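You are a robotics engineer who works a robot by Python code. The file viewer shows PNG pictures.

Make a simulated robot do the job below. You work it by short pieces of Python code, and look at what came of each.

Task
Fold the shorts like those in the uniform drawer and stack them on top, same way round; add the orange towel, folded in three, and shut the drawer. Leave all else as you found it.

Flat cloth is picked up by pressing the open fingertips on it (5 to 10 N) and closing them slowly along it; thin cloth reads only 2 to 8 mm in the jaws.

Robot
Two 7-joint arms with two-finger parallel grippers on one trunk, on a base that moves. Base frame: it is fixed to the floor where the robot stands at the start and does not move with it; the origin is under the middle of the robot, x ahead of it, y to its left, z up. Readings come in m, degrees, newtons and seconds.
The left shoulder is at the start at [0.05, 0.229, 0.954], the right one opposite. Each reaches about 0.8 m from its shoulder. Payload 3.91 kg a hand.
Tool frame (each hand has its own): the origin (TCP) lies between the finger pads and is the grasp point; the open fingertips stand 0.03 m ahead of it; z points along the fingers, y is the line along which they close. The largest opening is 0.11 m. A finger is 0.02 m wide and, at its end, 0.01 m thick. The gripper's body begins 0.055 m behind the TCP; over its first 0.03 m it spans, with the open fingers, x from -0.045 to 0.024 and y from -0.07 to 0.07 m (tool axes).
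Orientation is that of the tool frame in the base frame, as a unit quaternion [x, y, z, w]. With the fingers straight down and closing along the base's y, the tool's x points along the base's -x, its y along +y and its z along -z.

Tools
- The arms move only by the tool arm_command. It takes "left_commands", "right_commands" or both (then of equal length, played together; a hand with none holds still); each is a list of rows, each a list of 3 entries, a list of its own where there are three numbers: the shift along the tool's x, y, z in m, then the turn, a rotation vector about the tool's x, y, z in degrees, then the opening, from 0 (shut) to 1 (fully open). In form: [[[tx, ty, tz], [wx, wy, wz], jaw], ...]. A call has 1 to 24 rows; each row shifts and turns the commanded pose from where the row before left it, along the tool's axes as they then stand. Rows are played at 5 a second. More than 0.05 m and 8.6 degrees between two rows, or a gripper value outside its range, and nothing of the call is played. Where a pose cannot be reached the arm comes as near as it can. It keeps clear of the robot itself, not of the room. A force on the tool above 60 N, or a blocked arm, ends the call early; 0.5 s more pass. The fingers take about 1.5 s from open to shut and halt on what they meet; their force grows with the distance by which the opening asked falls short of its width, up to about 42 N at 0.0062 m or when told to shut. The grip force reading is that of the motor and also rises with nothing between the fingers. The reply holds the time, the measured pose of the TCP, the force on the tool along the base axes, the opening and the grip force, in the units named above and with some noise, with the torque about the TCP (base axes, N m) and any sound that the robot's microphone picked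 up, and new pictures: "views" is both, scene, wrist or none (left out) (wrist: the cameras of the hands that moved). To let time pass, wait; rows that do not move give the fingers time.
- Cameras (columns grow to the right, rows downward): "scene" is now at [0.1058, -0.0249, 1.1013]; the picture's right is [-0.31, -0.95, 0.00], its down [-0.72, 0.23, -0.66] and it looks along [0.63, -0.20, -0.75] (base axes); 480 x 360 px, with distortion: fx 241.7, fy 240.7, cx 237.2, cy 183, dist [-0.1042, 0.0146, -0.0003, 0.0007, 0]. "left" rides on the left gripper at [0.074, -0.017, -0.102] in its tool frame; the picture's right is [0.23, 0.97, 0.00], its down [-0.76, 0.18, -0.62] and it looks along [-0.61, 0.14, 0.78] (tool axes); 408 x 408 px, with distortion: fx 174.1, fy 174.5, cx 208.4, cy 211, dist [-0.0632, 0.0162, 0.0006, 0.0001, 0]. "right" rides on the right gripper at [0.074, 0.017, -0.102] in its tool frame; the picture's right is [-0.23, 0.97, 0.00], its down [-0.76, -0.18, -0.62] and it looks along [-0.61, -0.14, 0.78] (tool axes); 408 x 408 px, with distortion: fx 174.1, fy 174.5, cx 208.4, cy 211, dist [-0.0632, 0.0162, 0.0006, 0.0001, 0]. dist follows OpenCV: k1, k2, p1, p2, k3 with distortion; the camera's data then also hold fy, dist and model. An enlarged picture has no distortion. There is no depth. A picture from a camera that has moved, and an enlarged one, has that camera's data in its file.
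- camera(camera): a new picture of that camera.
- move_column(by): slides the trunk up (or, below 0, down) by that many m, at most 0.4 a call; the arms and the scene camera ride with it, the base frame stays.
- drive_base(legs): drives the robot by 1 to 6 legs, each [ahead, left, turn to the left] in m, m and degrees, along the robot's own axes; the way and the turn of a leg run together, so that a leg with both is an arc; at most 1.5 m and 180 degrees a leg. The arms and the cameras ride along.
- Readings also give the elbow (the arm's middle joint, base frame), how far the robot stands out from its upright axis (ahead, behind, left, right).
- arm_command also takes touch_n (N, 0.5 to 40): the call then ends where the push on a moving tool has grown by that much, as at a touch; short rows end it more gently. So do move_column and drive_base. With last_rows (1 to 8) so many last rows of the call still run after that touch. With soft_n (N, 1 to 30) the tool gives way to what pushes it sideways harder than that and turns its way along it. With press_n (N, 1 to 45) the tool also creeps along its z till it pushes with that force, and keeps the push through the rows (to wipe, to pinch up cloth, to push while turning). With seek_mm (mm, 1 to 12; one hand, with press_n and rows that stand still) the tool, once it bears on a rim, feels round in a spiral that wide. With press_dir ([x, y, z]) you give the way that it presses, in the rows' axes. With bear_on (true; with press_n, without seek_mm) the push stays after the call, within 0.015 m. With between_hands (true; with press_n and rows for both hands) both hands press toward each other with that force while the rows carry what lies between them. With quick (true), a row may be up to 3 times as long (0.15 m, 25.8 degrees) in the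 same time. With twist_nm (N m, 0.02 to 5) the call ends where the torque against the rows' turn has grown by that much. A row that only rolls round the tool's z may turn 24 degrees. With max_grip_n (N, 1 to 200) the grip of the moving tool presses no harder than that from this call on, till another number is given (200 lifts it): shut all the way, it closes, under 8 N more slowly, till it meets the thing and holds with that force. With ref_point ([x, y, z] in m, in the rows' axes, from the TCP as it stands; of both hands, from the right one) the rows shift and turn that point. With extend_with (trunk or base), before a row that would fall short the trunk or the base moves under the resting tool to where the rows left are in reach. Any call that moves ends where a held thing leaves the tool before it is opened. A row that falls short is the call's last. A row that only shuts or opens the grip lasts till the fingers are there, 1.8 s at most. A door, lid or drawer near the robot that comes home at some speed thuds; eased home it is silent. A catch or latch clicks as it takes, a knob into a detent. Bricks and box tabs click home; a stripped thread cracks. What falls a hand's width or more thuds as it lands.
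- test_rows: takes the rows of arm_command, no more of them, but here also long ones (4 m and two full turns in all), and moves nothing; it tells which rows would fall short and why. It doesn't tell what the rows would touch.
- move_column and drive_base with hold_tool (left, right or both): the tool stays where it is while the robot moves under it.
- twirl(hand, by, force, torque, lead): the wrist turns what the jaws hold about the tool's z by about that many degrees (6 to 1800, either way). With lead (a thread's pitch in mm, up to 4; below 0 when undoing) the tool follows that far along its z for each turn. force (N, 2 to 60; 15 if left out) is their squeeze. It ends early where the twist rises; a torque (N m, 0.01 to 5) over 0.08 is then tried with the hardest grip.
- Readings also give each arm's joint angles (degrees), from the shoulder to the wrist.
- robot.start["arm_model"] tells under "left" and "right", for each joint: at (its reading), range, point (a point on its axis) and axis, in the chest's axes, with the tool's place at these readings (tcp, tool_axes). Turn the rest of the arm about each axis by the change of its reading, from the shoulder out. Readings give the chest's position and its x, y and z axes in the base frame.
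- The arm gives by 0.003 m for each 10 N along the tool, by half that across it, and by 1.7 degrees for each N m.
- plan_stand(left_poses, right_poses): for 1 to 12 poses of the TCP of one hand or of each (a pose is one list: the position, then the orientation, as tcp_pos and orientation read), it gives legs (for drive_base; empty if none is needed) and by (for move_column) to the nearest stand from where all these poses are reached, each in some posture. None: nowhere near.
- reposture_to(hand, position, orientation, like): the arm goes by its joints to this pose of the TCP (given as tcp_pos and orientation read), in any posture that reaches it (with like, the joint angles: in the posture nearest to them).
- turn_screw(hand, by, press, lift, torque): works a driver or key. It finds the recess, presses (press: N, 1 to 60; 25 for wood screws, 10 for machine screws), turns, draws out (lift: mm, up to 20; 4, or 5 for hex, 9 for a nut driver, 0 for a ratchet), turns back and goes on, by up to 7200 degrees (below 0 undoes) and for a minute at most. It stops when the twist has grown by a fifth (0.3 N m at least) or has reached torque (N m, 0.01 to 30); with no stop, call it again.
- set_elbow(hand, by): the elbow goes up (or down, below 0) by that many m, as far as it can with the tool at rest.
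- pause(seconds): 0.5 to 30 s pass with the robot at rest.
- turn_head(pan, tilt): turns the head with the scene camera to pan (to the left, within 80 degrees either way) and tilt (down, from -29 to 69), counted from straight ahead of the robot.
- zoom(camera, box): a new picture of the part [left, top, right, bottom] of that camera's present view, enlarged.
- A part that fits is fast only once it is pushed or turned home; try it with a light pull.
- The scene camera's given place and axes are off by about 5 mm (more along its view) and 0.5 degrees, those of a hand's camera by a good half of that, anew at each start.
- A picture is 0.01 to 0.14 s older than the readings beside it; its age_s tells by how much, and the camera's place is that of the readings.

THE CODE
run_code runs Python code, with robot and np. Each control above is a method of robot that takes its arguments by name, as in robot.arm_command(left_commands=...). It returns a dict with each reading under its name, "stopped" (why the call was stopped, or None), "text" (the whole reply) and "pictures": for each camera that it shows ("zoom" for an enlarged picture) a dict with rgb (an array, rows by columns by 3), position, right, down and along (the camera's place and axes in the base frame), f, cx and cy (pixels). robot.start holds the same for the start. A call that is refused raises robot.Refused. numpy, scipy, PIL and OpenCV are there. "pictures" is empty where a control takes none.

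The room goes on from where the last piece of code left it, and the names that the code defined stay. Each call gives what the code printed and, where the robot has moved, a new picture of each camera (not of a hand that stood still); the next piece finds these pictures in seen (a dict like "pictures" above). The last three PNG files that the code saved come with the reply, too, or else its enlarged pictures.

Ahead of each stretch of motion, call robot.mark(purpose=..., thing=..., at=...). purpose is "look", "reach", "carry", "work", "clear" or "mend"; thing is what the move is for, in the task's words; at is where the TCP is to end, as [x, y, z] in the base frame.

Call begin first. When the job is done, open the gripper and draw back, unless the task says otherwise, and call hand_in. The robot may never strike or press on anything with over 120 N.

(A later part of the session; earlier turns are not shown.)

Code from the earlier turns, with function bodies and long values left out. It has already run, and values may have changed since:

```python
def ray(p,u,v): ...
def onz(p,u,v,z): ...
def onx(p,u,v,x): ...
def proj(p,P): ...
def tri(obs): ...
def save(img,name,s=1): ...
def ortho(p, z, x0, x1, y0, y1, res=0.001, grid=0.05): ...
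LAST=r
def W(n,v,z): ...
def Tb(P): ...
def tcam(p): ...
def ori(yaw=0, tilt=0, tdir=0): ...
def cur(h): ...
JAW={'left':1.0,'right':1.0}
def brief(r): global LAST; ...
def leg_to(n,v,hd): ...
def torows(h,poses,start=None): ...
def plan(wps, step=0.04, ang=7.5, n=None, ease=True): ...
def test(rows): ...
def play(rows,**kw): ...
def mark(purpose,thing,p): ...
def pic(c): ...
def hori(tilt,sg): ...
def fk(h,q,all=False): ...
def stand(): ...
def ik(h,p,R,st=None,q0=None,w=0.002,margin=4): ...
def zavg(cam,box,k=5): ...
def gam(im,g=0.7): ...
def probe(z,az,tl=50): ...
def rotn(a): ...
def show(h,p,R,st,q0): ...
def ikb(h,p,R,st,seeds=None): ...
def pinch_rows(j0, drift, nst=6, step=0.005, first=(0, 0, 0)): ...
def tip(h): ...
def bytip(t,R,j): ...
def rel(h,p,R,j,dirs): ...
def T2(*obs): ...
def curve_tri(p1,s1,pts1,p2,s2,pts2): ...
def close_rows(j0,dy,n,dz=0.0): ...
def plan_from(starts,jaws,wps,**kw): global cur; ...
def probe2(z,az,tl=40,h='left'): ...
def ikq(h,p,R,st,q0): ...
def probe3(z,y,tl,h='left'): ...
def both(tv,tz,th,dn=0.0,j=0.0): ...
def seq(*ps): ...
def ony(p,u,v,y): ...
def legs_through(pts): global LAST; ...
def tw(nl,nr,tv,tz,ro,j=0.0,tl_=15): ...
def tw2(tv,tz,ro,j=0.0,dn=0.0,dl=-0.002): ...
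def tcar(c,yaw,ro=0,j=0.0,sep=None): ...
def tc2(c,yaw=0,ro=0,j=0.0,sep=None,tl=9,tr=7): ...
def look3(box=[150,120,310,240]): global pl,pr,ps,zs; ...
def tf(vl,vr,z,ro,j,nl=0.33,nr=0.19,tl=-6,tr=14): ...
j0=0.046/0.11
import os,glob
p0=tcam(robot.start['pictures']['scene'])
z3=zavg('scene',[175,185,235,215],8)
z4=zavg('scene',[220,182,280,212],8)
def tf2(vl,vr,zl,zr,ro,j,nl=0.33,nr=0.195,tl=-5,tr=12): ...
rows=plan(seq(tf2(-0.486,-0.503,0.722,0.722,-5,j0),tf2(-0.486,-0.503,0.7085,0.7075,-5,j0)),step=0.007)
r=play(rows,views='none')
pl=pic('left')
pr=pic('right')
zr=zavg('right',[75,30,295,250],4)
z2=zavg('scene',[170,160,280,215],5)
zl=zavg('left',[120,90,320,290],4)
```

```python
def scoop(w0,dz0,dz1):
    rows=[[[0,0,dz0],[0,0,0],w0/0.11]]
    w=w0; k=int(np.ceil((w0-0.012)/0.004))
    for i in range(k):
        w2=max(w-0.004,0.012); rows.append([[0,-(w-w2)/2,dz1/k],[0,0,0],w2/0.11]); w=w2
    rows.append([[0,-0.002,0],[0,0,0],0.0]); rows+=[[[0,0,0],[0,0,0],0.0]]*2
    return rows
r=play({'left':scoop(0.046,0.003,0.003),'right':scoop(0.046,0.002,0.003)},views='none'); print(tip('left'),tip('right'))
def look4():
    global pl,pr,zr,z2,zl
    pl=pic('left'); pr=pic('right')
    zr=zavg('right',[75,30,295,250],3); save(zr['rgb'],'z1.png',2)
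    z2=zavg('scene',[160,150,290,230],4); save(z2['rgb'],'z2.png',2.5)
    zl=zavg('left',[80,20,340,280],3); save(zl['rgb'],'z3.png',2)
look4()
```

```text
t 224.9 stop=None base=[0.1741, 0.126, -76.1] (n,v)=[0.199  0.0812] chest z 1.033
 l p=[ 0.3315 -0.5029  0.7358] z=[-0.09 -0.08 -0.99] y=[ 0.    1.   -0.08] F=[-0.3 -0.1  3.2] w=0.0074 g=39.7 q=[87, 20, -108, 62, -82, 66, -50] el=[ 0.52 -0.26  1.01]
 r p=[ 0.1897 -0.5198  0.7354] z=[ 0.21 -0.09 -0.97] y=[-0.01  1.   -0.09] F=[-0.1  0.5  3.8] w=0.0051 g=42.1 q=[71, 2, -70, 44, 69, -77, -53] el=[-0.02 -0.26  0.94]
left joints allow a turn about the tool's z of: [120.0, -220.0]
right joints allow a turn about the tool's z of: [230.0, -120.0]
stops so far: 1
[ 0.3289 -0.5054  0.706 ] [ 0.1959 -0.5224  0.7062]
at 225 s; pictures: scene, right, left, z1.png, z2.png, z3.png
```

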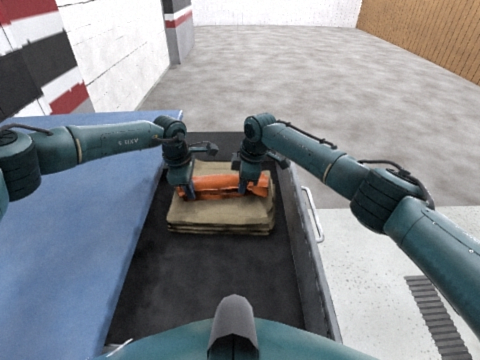

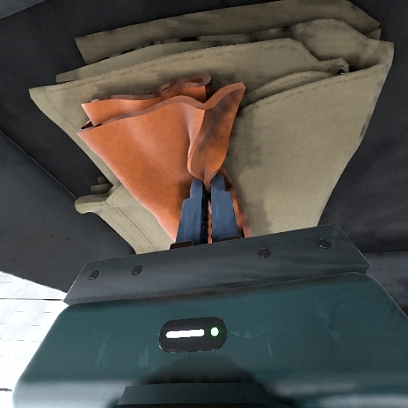

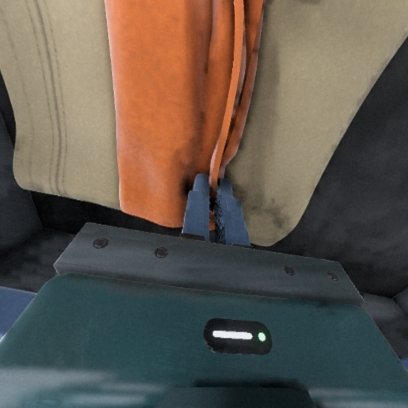

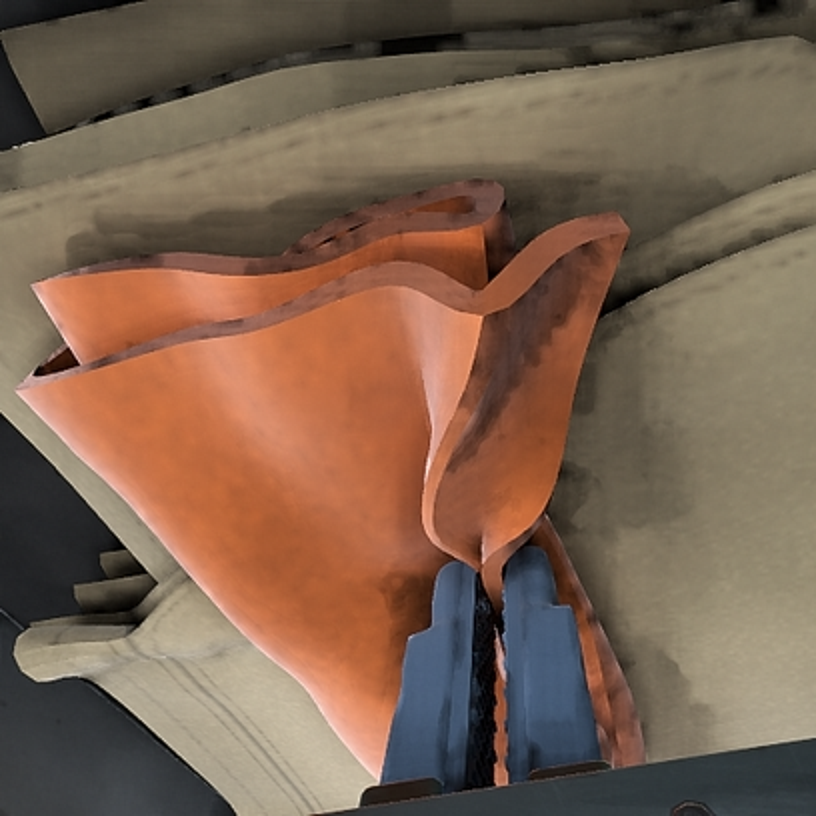

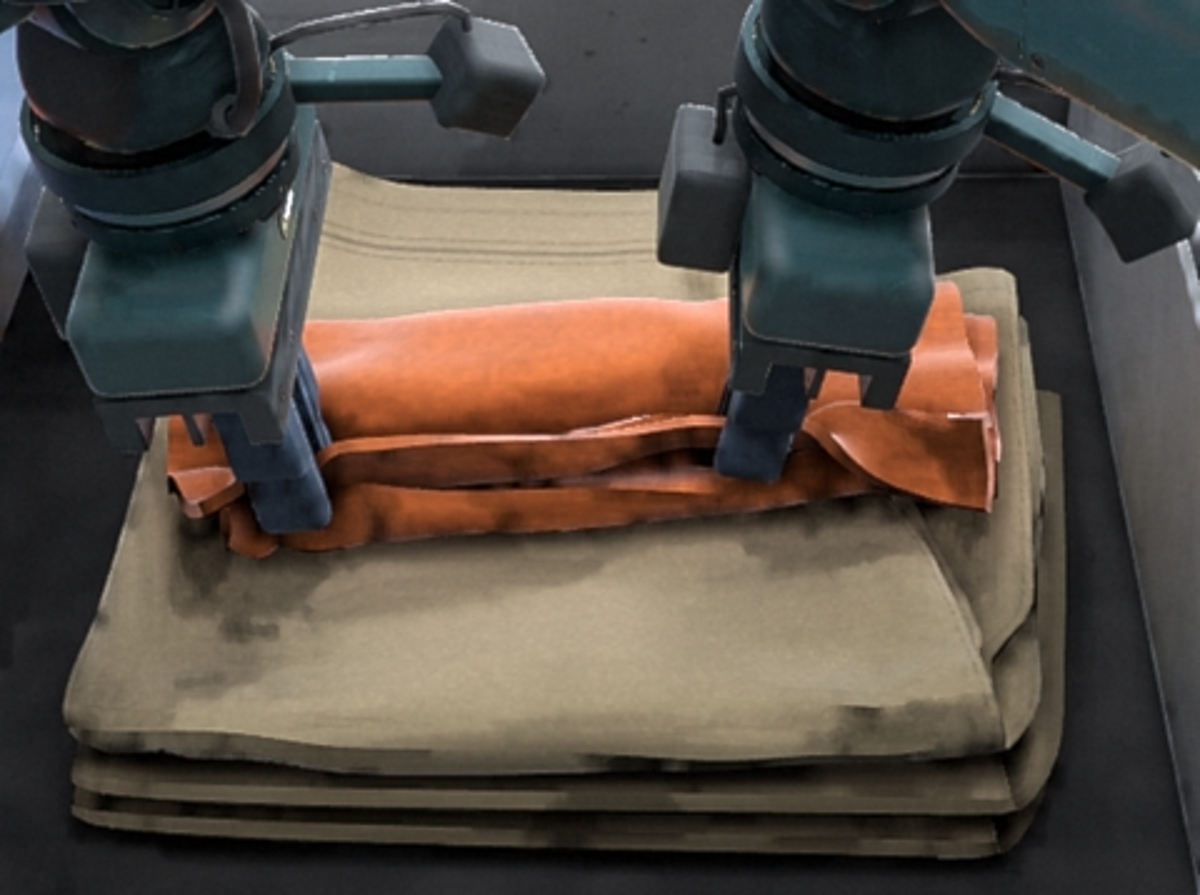

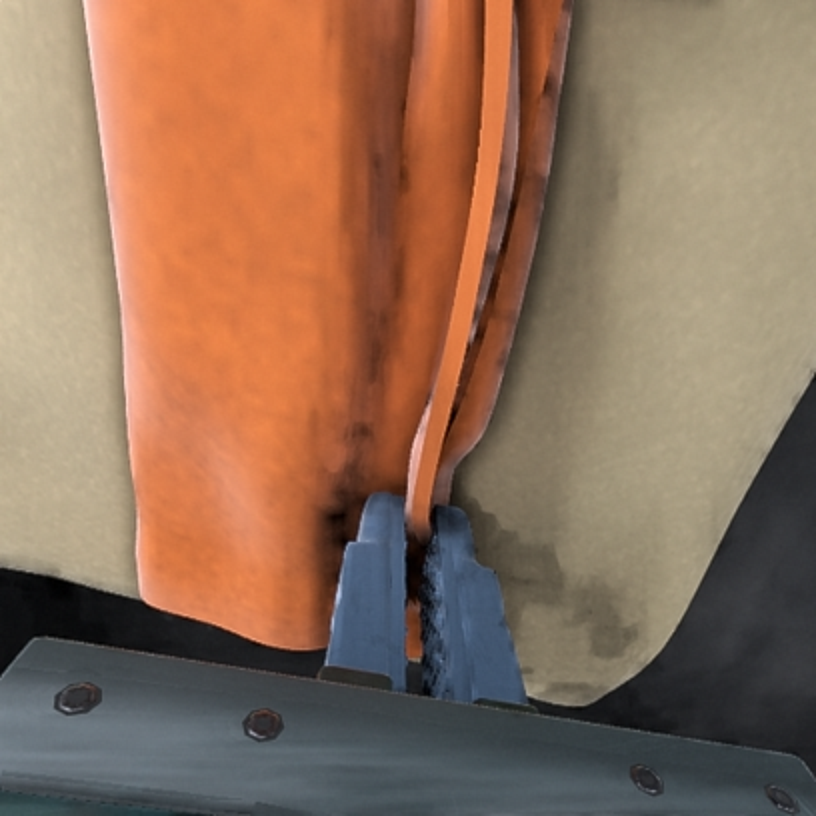

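```python
def shift(d,dro=0,j=None,dl=(0,0,0),dr=(0,0,0)):
    out={}
    for h,e in (('left',dl),('right',dr)):
        p,R=cur(h); out[h]=bytip(tip(h)+np.array(d)+np.array(e),rotn(dro)*R,JAW[h] if j is None else j)
    return out
r=play(plan(seq(shift([0,0.0,0.035],-8)),step=0.012),views='none'); print(tip('left'),tip('right'))
look4()
```

```text
t 226.2 stop=None base=[0.1741, 0.126, -76.1] (n,v)=[0.199  0.0812] chest z 1.032
 l p=[ 0.3318 -0.4985  0.7682] z=[-0.09 -0.22 -0.97] y=[-0.    0.98 -0.22] F=[-0.2  0.1  0. ] w=0.0070 g=37.7 q=[92, 26, -109, 75, -90, 61, -41] el=[ 0.55 -0.25  1.04]
 r p=[ 0.19   -0.5154  0.7678] z=[ 0.21 -0.22 -0.95] y=[-0.01  0.97 -0.22] F=[ 0.9  0.2 -0.1] w=0.0051 g=42.1 q=[72, 9, -72, 60, 66, -76, -44] el=[-0.06 -0.26  0.94]
left joints allow a turn about the tool's z of: [130.0, -210.0]
right joints allow a turn about the tool's z of: [240.0, -130.0]
stops so far: 1
[ 0.3291 -0.505   0.7391] [ 0.1963 -0.5219  0.7392]
at 226 s; pictures: scene, right, left, z1.png, z2.png, z3.png
```

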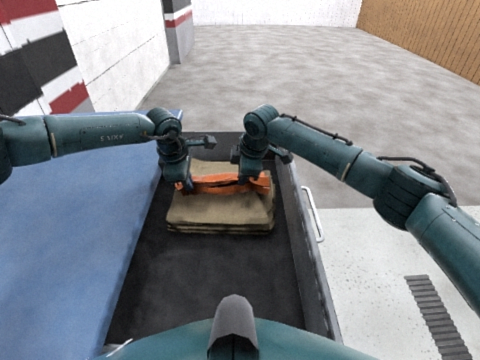

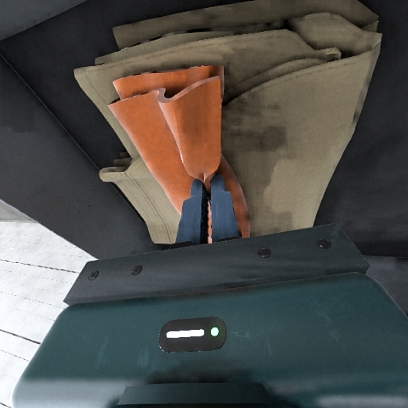

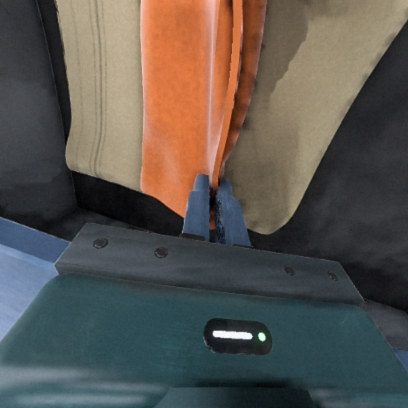

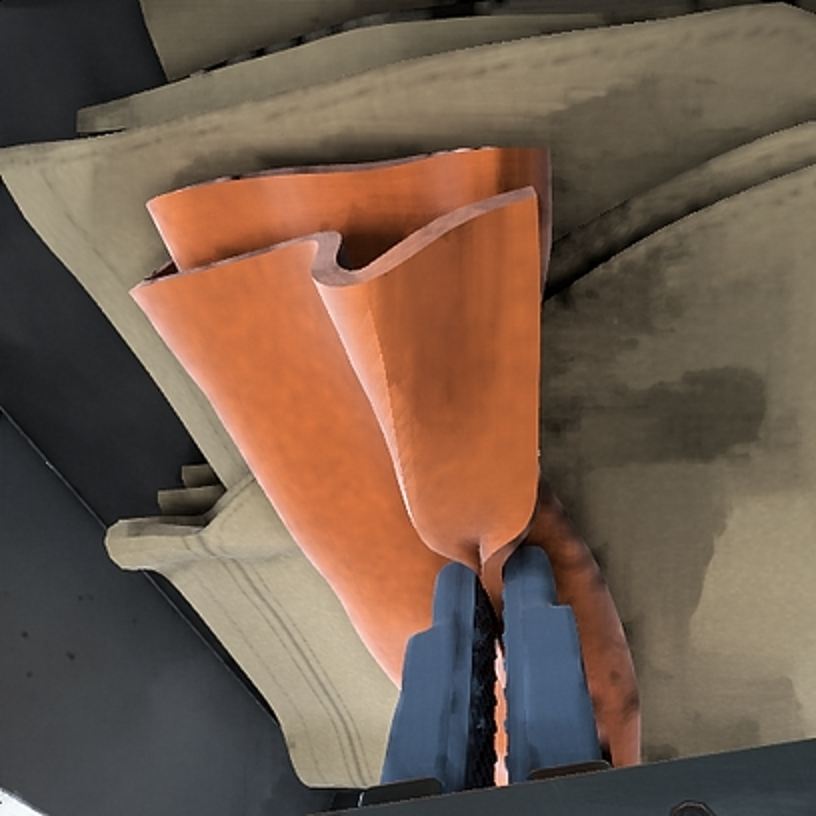

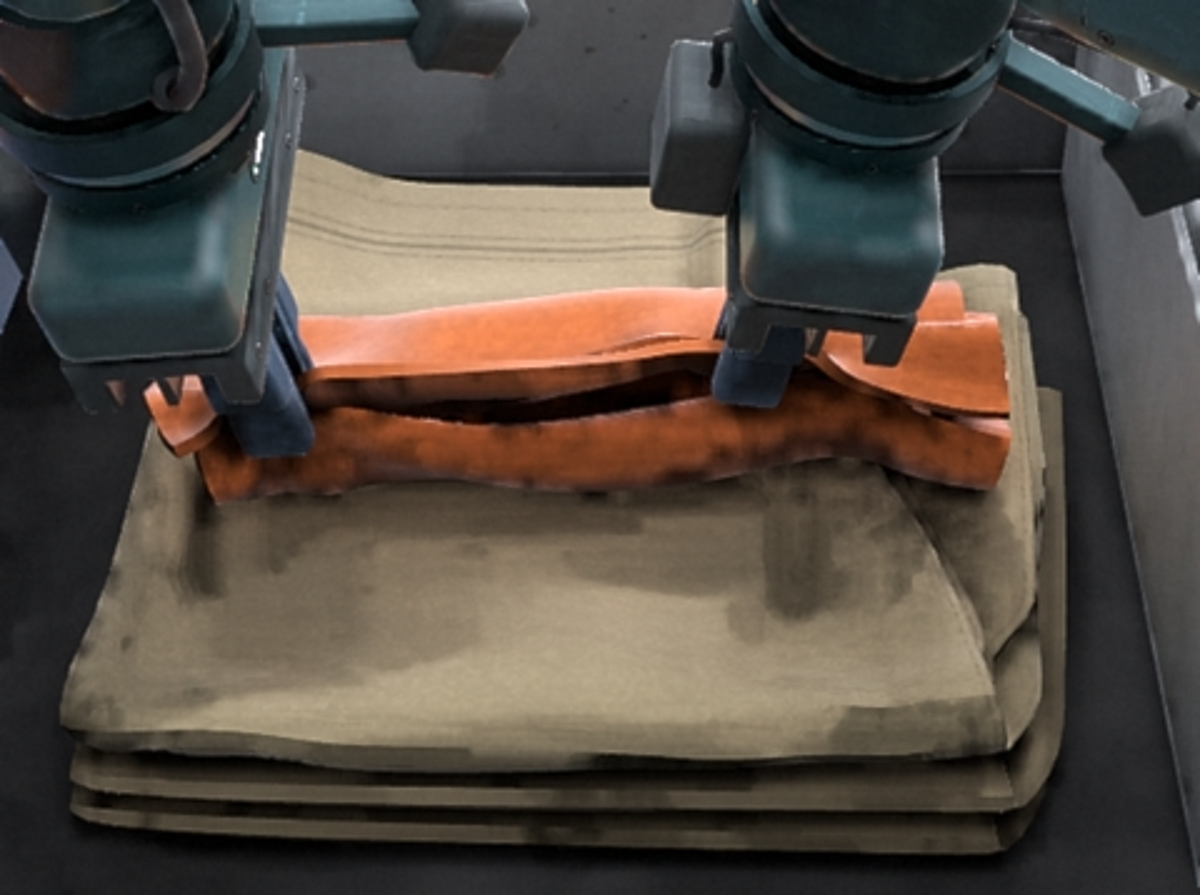

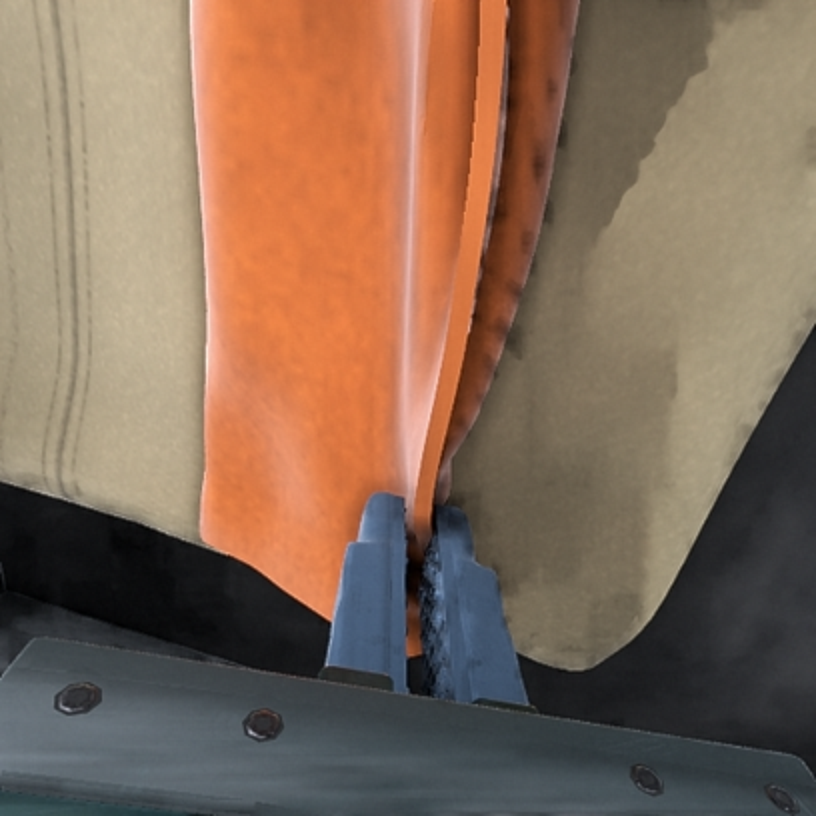

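```python
r=play(plan(seq(shift([0,0.006,0.045],-10,dr=(0,0.006,0))),step=0.015),views='none'); print(tip('left'),tip('right'))
look4()
```

```text
t 227.7 stop=None base=[0.1741, 0.126, -76.1] (n,v)=[0.199  0.0812] chest z 1.034
 l p=[ 0.3322 -0.4869  0.8115] z=[-0.09 -0.39 -0.92] y=[-0.    0.92 -0.39] F=[-0.3 -0.5  0. ] w=0.0061 g=33.7 q=[99, 32, -112, 90, -100, 57, -28] el=[ 0.57 -0.23  1.07]
 r p=[ 0.1905 -0.4986  0.8116] z=[ 0.2  -0.38 -0.9 ] y=[-0.    0.92 -0.39] F=[ 0.9 -0.4  0.1] w=0.0051 g=41.8 q=[73, 15, -73, 78, 58, -76, -33] el=[-0.09 -0.26  0.95]
left joints allow a turn about the tool's z of: [140.0, -200.0]
right joints allow a turn about the tool's z of: [240.0, -140.0]
stops so far: 1
[ 0.3295 -0.4986  0.784 ] [ 0.1966 -0.5101  0.7845]
at 228 s; pictures: scene, right, left, z1.png, z2.png, z3.png
```

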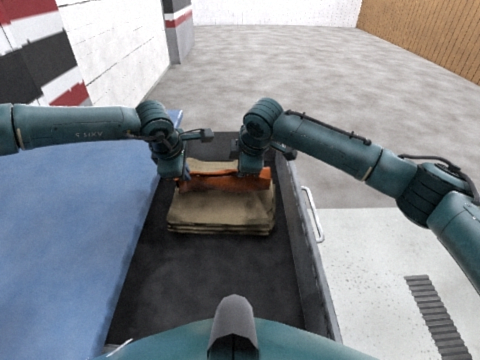

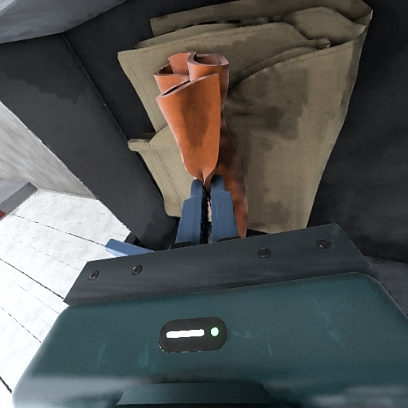

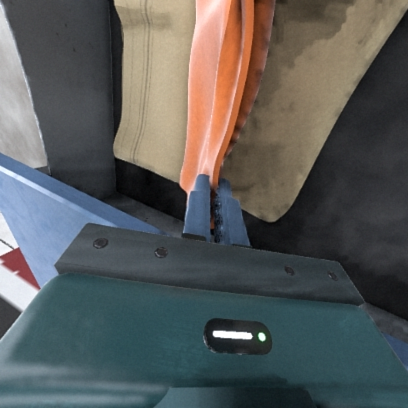

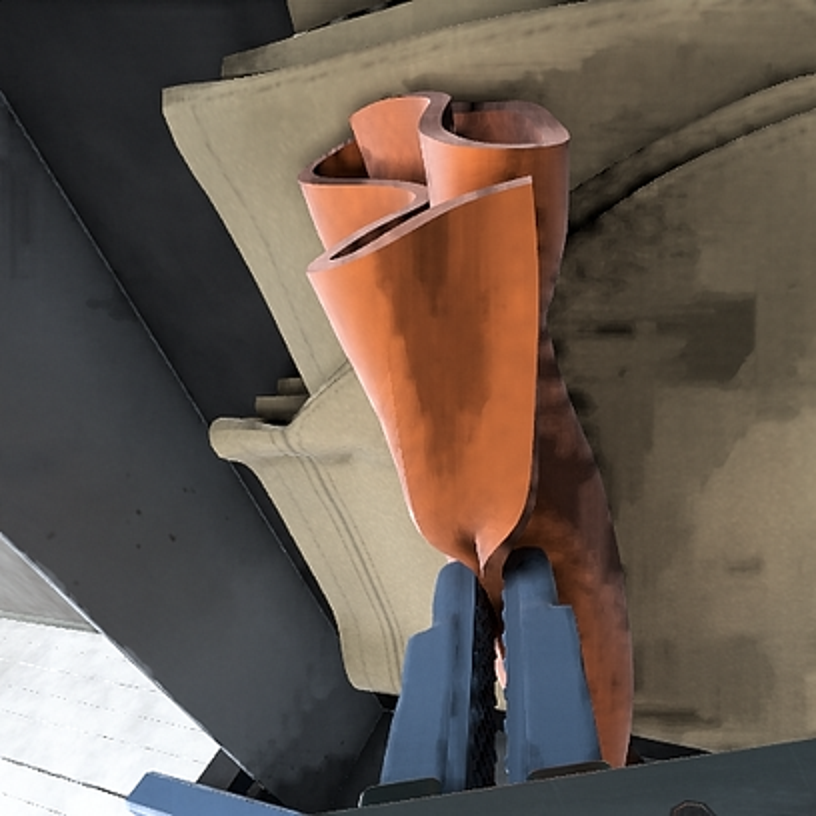

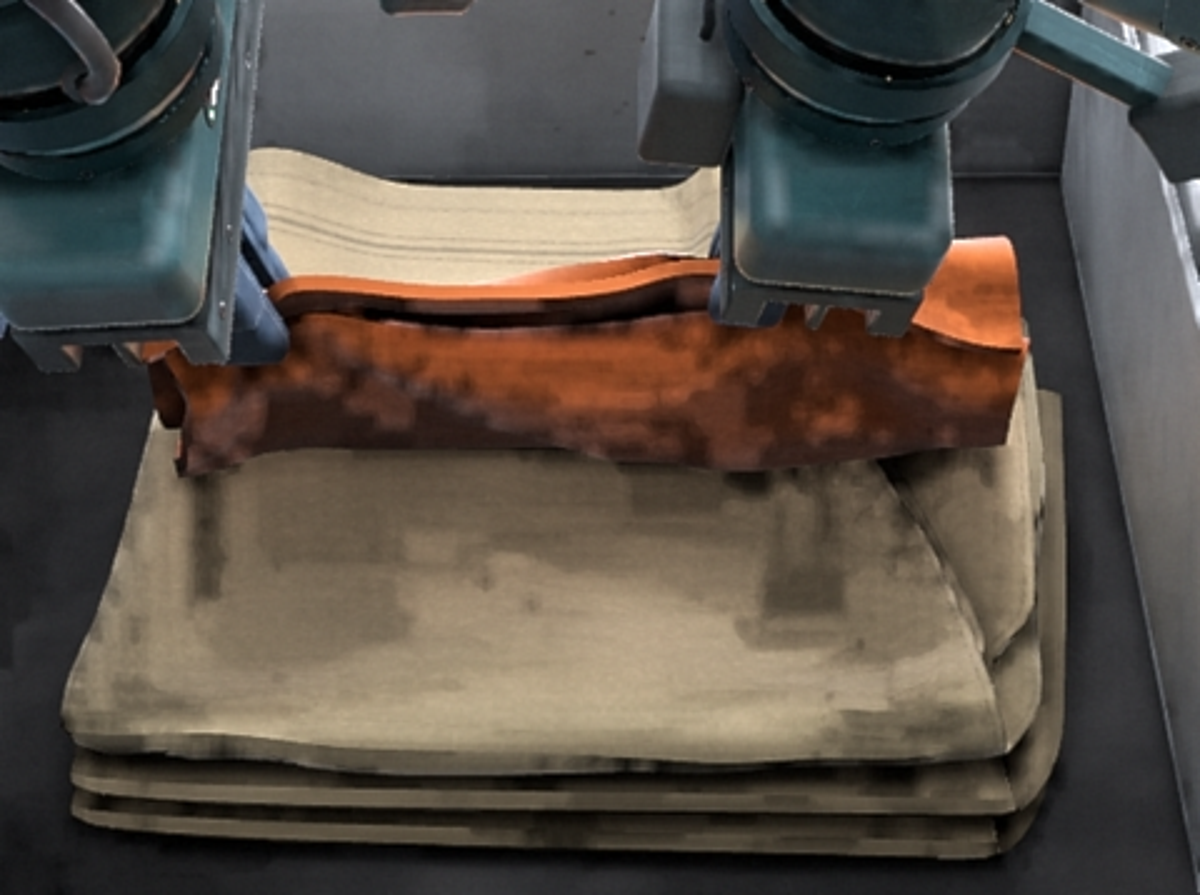

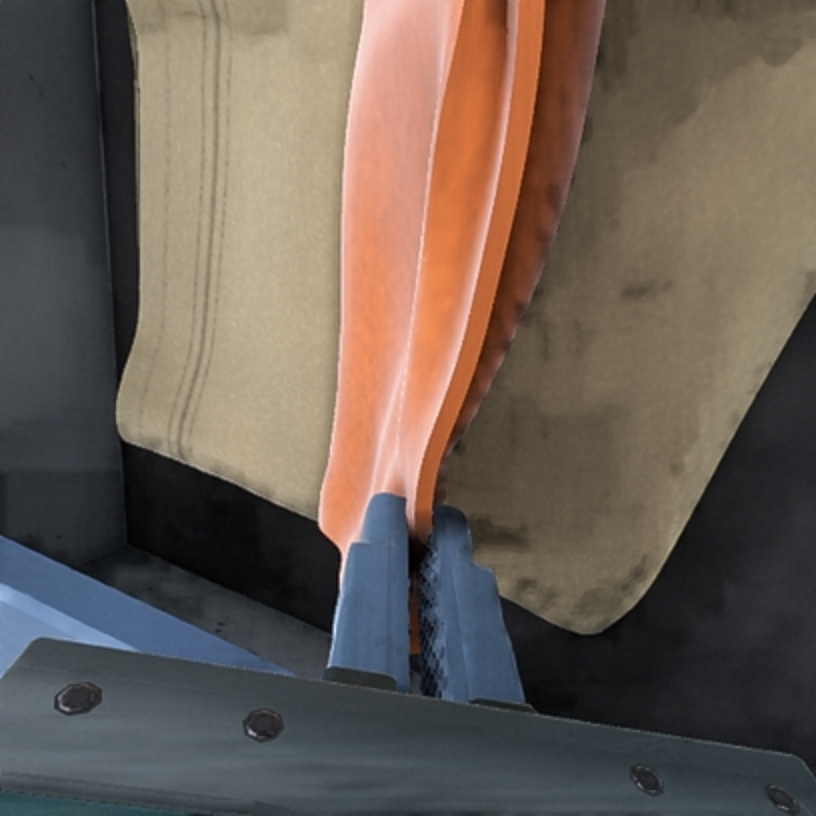

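```python
def tp(v,z,ro,j=0.0,nl=0.332,nr=0.195,tl=-5,tr=10,dv=0.0):
    return {'left':bytip([nl,v+dv,z],rotn(ro)*ori(0,tl,0),j),'right':bytip([nr,v-dv,z],rotn(ro)*ori(0,tr,0),j)}
rows=plan(seq(tp(-0.515,0.835,-20,dv=0.003),tp(-0.580,0.842,-16)),step=0.02)
t=test(rows)
if 'every row' in t['text']:
    r=play(rows,views='none'); print(tip('left'),tip('right'))
    look4()
    z2=zavg('scene',[155,115,295,220],4); save(z2['rgb'],'z2.png',2.5)
```

```text
8 rows: every row is in reach
t 229.9 stop=None base=[0.1741, 0.126, -76.1] (n,v)=[0.199  0.0812] chest z 1.034
 l p=[ 0.3338 -0.5724  0.8711] z=[-0.09 -0.27 -0.96] y=[ 0.    0.96 -0.28] F=[-0.9  0.3  0.2] w=0.0061 g=33.9 q=[98, 17, -103, 52, -82, 70, -56] el=[ 0.5  -0.26  1.07]
 r p=[ 0.1901 -0.5722  0.8711] z=[ 0.18 -0.28 -0.94] y=[ 0.    0.96 -0.28] F=[ 1.5 -0.4  0.1] w=0.0051 g=42.1 q=[84, 0, -68, 40, 67, -80, -54] el=[-0.01 -0.27  1.01]
left joints allow a turn about the tool's z of: [110.0, -230.0]
right joints allow a turn about the tool's z of: [230.0, -120.0]
stops so far: 1
[ 0.3312 -0.5806  0.8424] [ 0.1954 -0.5805  0.8428]
at 232 s; pictures: scene, right, left, z1.png, z3.png, z2.png
```

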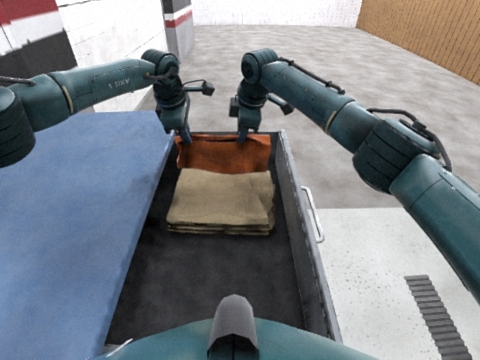

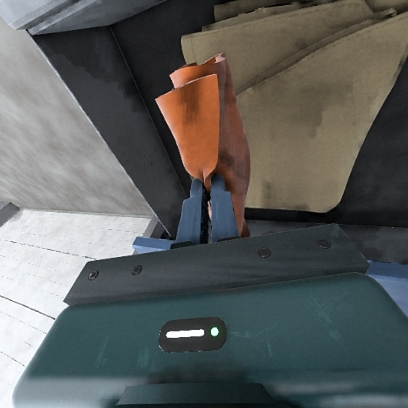

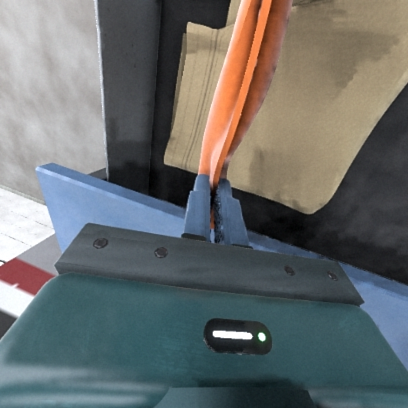

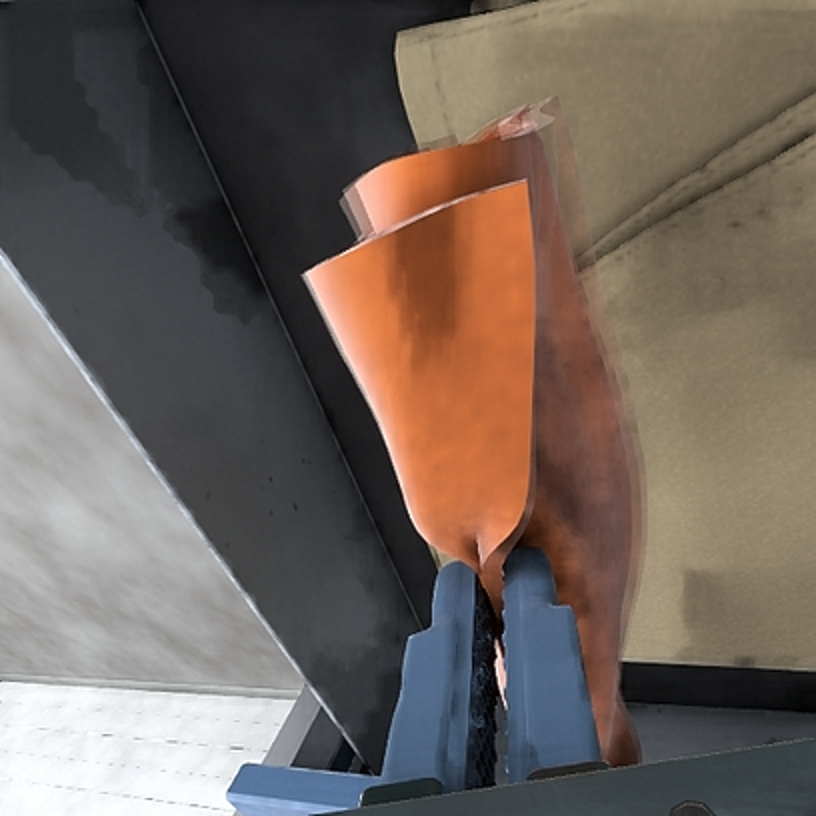

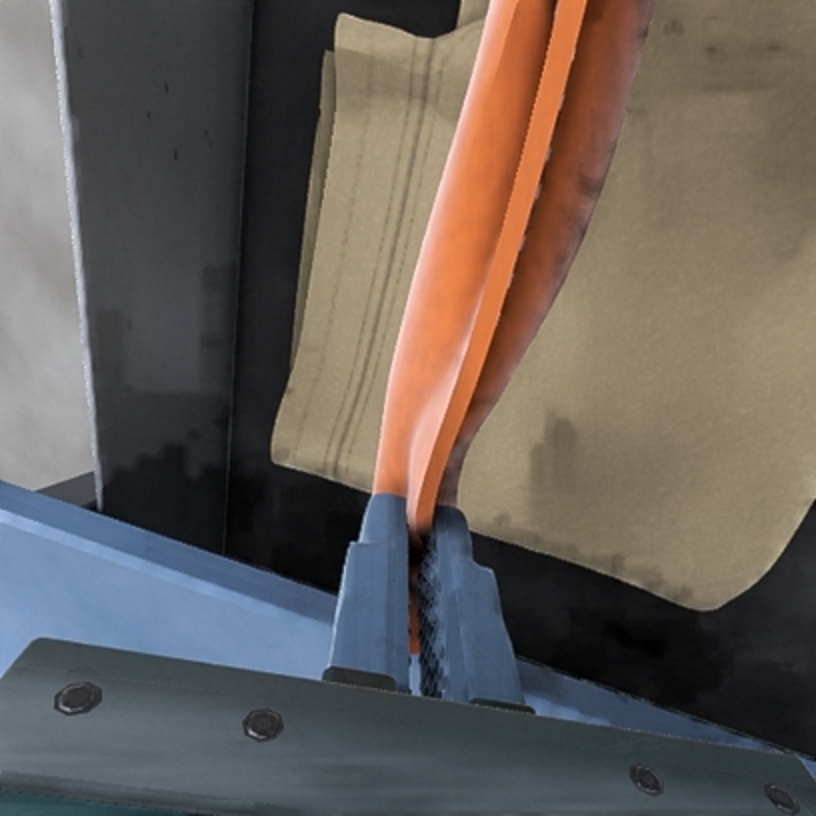

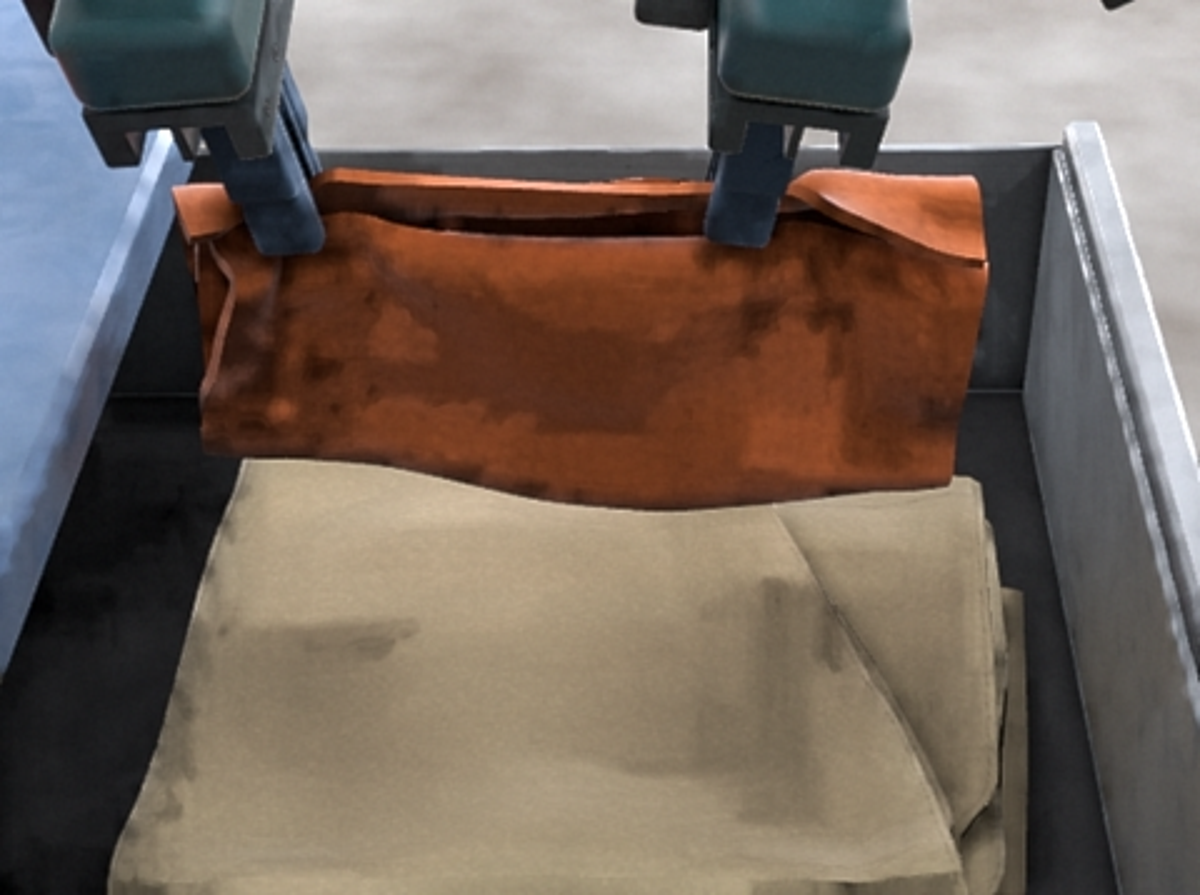

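```python
for u,v in [(205,452),(350,462),(500,492),(650,508),(800,502),(950,483),(290,254),(740,246)]:
    print((u,v),[np.round(ony(z2,u/2.5,v/2.5,vv),3).tolist() for vv in (-0.57,-0.585,-0.60)])
pl=pic('left'); pr=pic('right'); save(pl['rgb'],'l.png',2); save(pr['rgb'],'r.png',2)
print(T2((z2,2.5,950,483),(pr,2,448,110)))
```

```text
(205, 452) [[0.373, -0.57, 0.761], [0.378, -0.585, 0.749], [0.383, -0.6, 0.737]]
(350, 462) [[0.324, -0.57, 0.756], [0.327, -0.585, 0.744], [0.331, -0.6, 0.732]]
(500, 492) [[0.273, -0.57, 0.743], [0.275, -0.585, 0.731], [0.277, -0.6, 0.719]]
(650, 508) [[0.221, -0.57, 0.736], [0.221, -0.585, 0.724], [0.222, -0.6, 0.711]]
(800, 502) [[0.168, -0.57, 0.739], [0.167, -0.585, 0.727], [0.167, -0.6, 0.714]]
(950, 483) [[0.117, -0.57, 0.748], [0.114, -0.585, 0.736], [0.112, -0.6, 0.724]]
(290, 254) [[0.333, -0.57, 0.84], [0.336, -0.585, 0.831], [0.34, -0.6, 0.821]]
(740, 246) [[0.19, -0.57, 0.844], [0.19, -0.585, 0.835], [0.19, -0.6, 0.825]]
(array([ 0.12  , -0.5711,  0.7489]), array([0.0037, 0.0037]))
at 232 s; pictures: l.png, r.png
```

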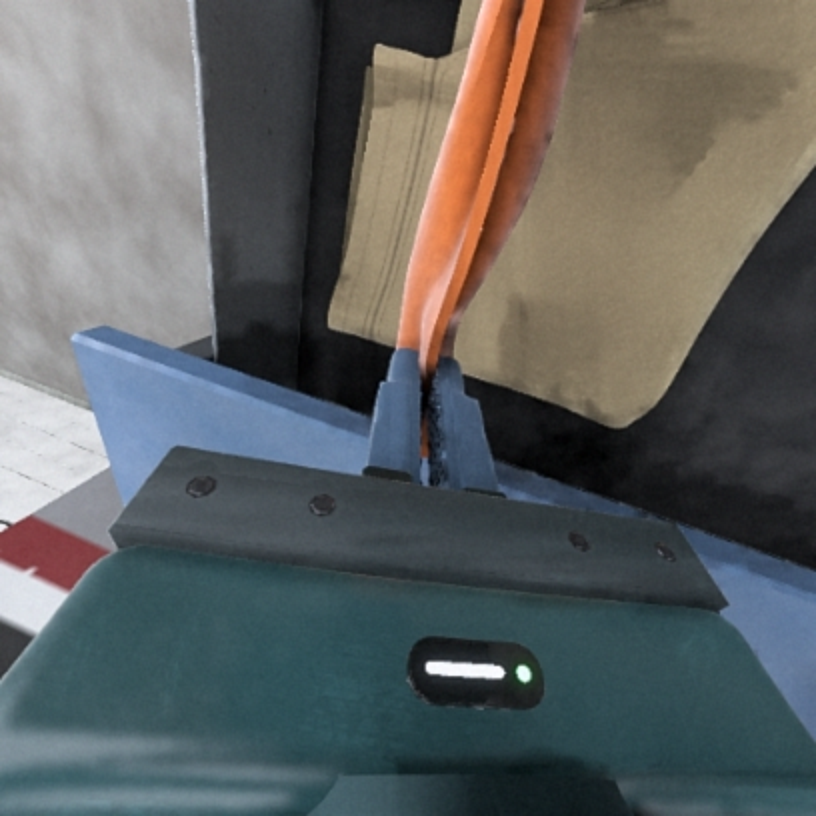

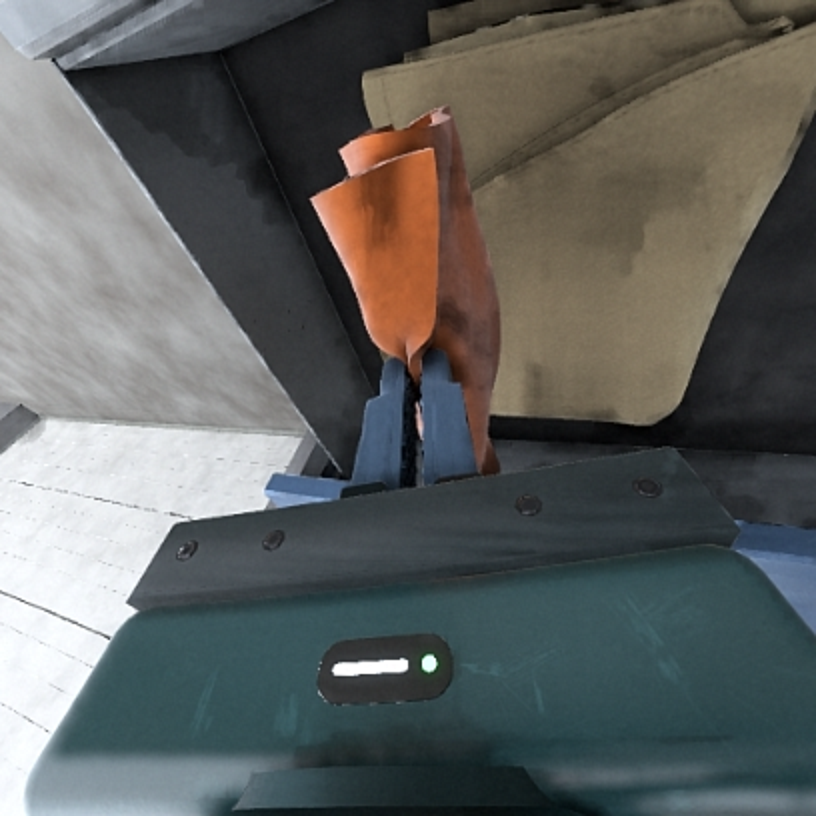

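```python
mark('carry','orange towel',[0.264,-0.47,0.745])
K=dict(tl=-2,tr=12,nl=0.331,nr=0.194)
rows=plan(seq(tp(-0.594,0.818,-18,**K),tp(-0.570,0.792,-22,**K),tp(-0.530,0.757,-28,**K),tp(-0.487,0.722,-33,**K)),step=0.014)
t=test(rows)
if 'every row' in t['text']:
    r=play(rows,views='none'); print(tip('left'),tip('right'))
    look4()
    zr=zavg('right',[45,20,295,250],3); save(zr['rgb'],'z1.png',2)
```

```text
14 rows: every row is in reach
t 234.9 stop=None base=[0.1741, 0.126, -76.1] (n,v)=[0.199  0.0812] chest z 1.033
 l p=[ 0.3316 -0.4699  0.7466] z=[-0.04 -0.54 -0.84] y=[ 0.    0.84 -0.54] F=[-2.9 -0.1  0.2] w=0.0061 g=33.4 q=[95, 30, -120, 97, -126, 51, -5] el=[ 0.57 -0.24  1.05]
 r p=[ 0.1874 -0.47    0.7458] z=[ 0.21 -0.52 -0.83] y=[-0.    0.84 -0.53] F=[ 2.9 -0.5  0.3] w=0.0051 g=41.8 q=[65, 20, -80, 89, 41, -67, -22] el=[-0.12 -0.24  0.91]
left joints allow a turn about the tool's z of: [180.0, -220.0]
right joints allow a turn about the tool's z of: [240.0, -190.0]
stops so far: 1
[ 0.3306 -0.4861  0.7214] [ 0.1936 -0.4856  0.721 ]
at 235 s; pictures: scene, right, left, z2.png, z3.png, z1.png
```

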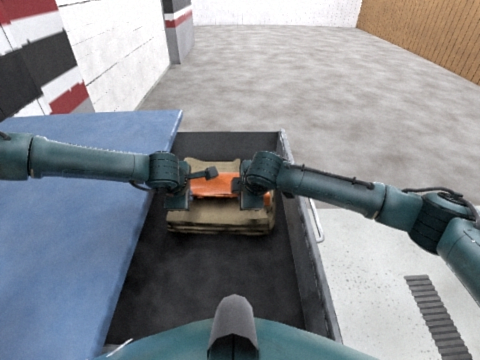

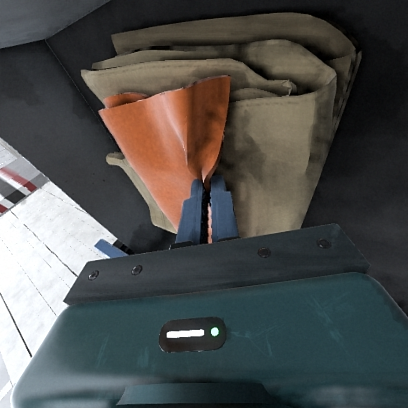

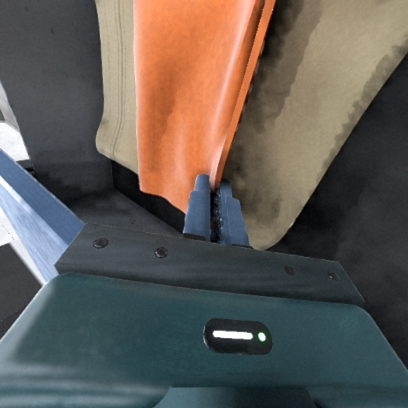

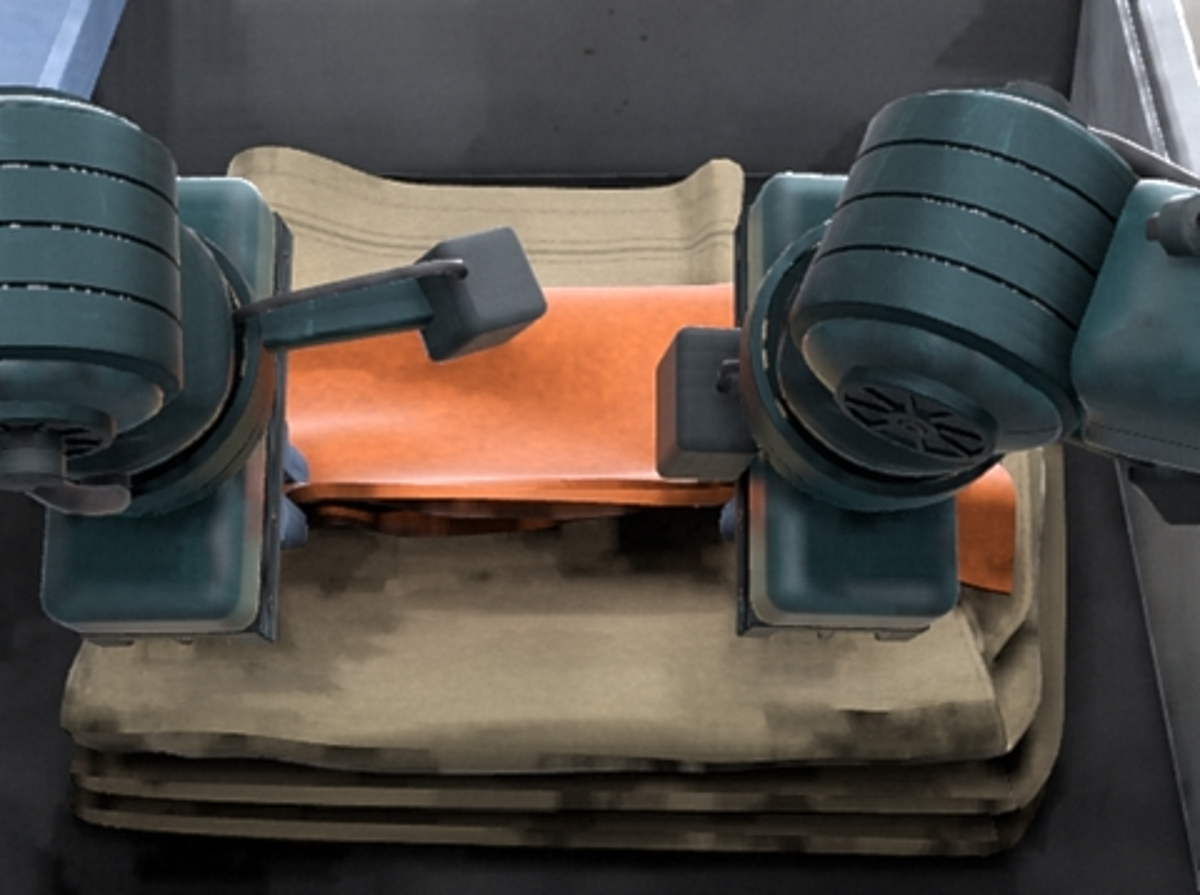

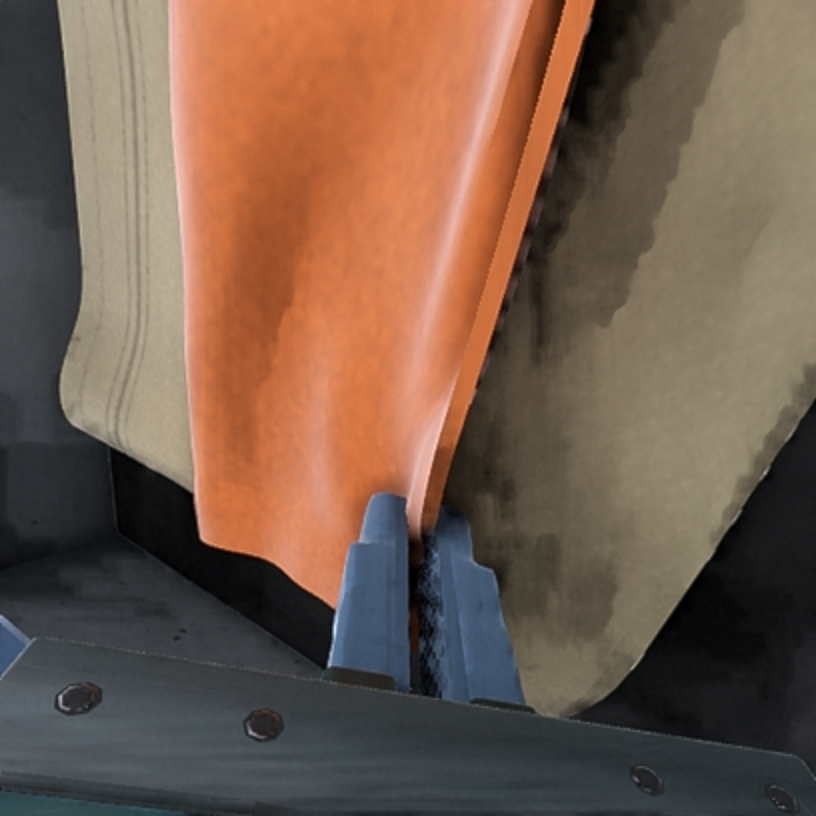

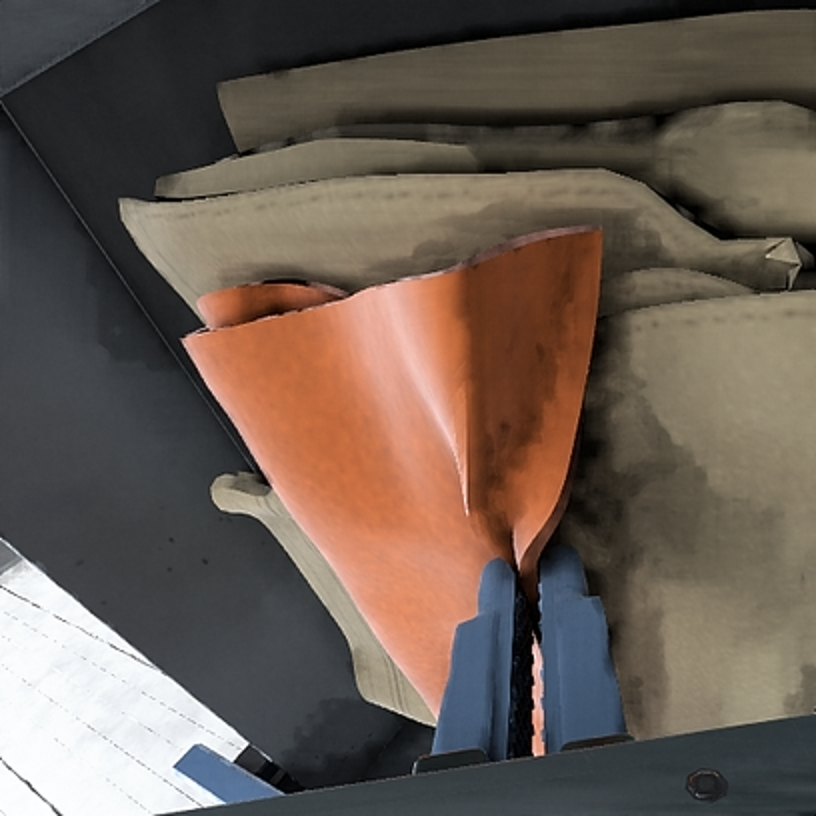

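```python
mark('clear','orange towel',[0.264,-0.42,0.80])
K=dict(tl=-2,tr=12,nl=0.330,nr=0.195)
a=plan(seq(tp(-0.480,0.719,-33,**K)),n=1)
jo=0.026/0.11
rows={h:a[h]+[[[0,0,0],[0,0,0],jo]] for h in a}
P1=tp(-0.480,0.719,-33,**K)
b=plan_from({h:P1[h][:2] for h in P1},{h:jo for h in P1},seq(tp(-0.452,0.724,-33,j=jo,**K),tp(-0.435,0.775,-18,j=jo,**K)),step=0.013)
rows={h:rows[h]+b[h] for h in rows}
t=test(rows)
def look5():
    global pl,pr,zr,z2
    pl=pic('left'); pr=pic('right')
    zr=zavg('right',[45,20,295,250],3); save(zr['rgb'],'z1.png',2)
    z2=zavg('scene',[160,150,290,230],4); save(z2['rgb'],'z2.png',2.5)
    o=ortho(pl,0.718,0.08,0.42,-0.72,-0.38,0.0005,0.02); o2=ortho(pr,0.718,0.08,0.42,-0.72,-0.38,0.0005,0.02); save(np.hstack([o,o2]),'z3.png',1)
if 'every row' in t['text']:
    r=play(rows,views='none'); print(tip('left'),tip('right')); look5()
```

```text
10 rows: every row is in reach
t 237.7 stop=None base=[0.1741, 0.126, -76.1] (n,v)=[0.199  0.0812] chest z 1.034
 l p=[ 0.3312 -0.426   0.8043] z=[-0.03 -0.31 -0.95] y=[-0.    0.95 -0.31] F=[-0.1  0.2  0.1] w=0.0262 g=0.0 q=[103, 33, -116, 101, -100, 61, -19] el=[ 0.58 -0.22  1.08]
 r p=[ 0.1882 -0.4257  0.8036] z=[ 0.21 -0.31 -0.93] y=[-0.    0.95 -0.32] F=[ 0.6 -0.2  0.2] w=0.0259 g=0.1 q=[69, 21, -73, 94, 59, -82, -23] el=[-0.12 -0.24  0.94]
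left joints allow a turn about the tool's z of: [150.0, -190.0]
right joints allow a turn about the tool's z of: [240.0, -160.0]
stops so far: 1
[ 0.3303 -0.4354  0.7758] [ 0.1946 -0.4349  0.7758]
at 238 s; pictures: scene, right, left, z1.png, z2.png, z3.png
```

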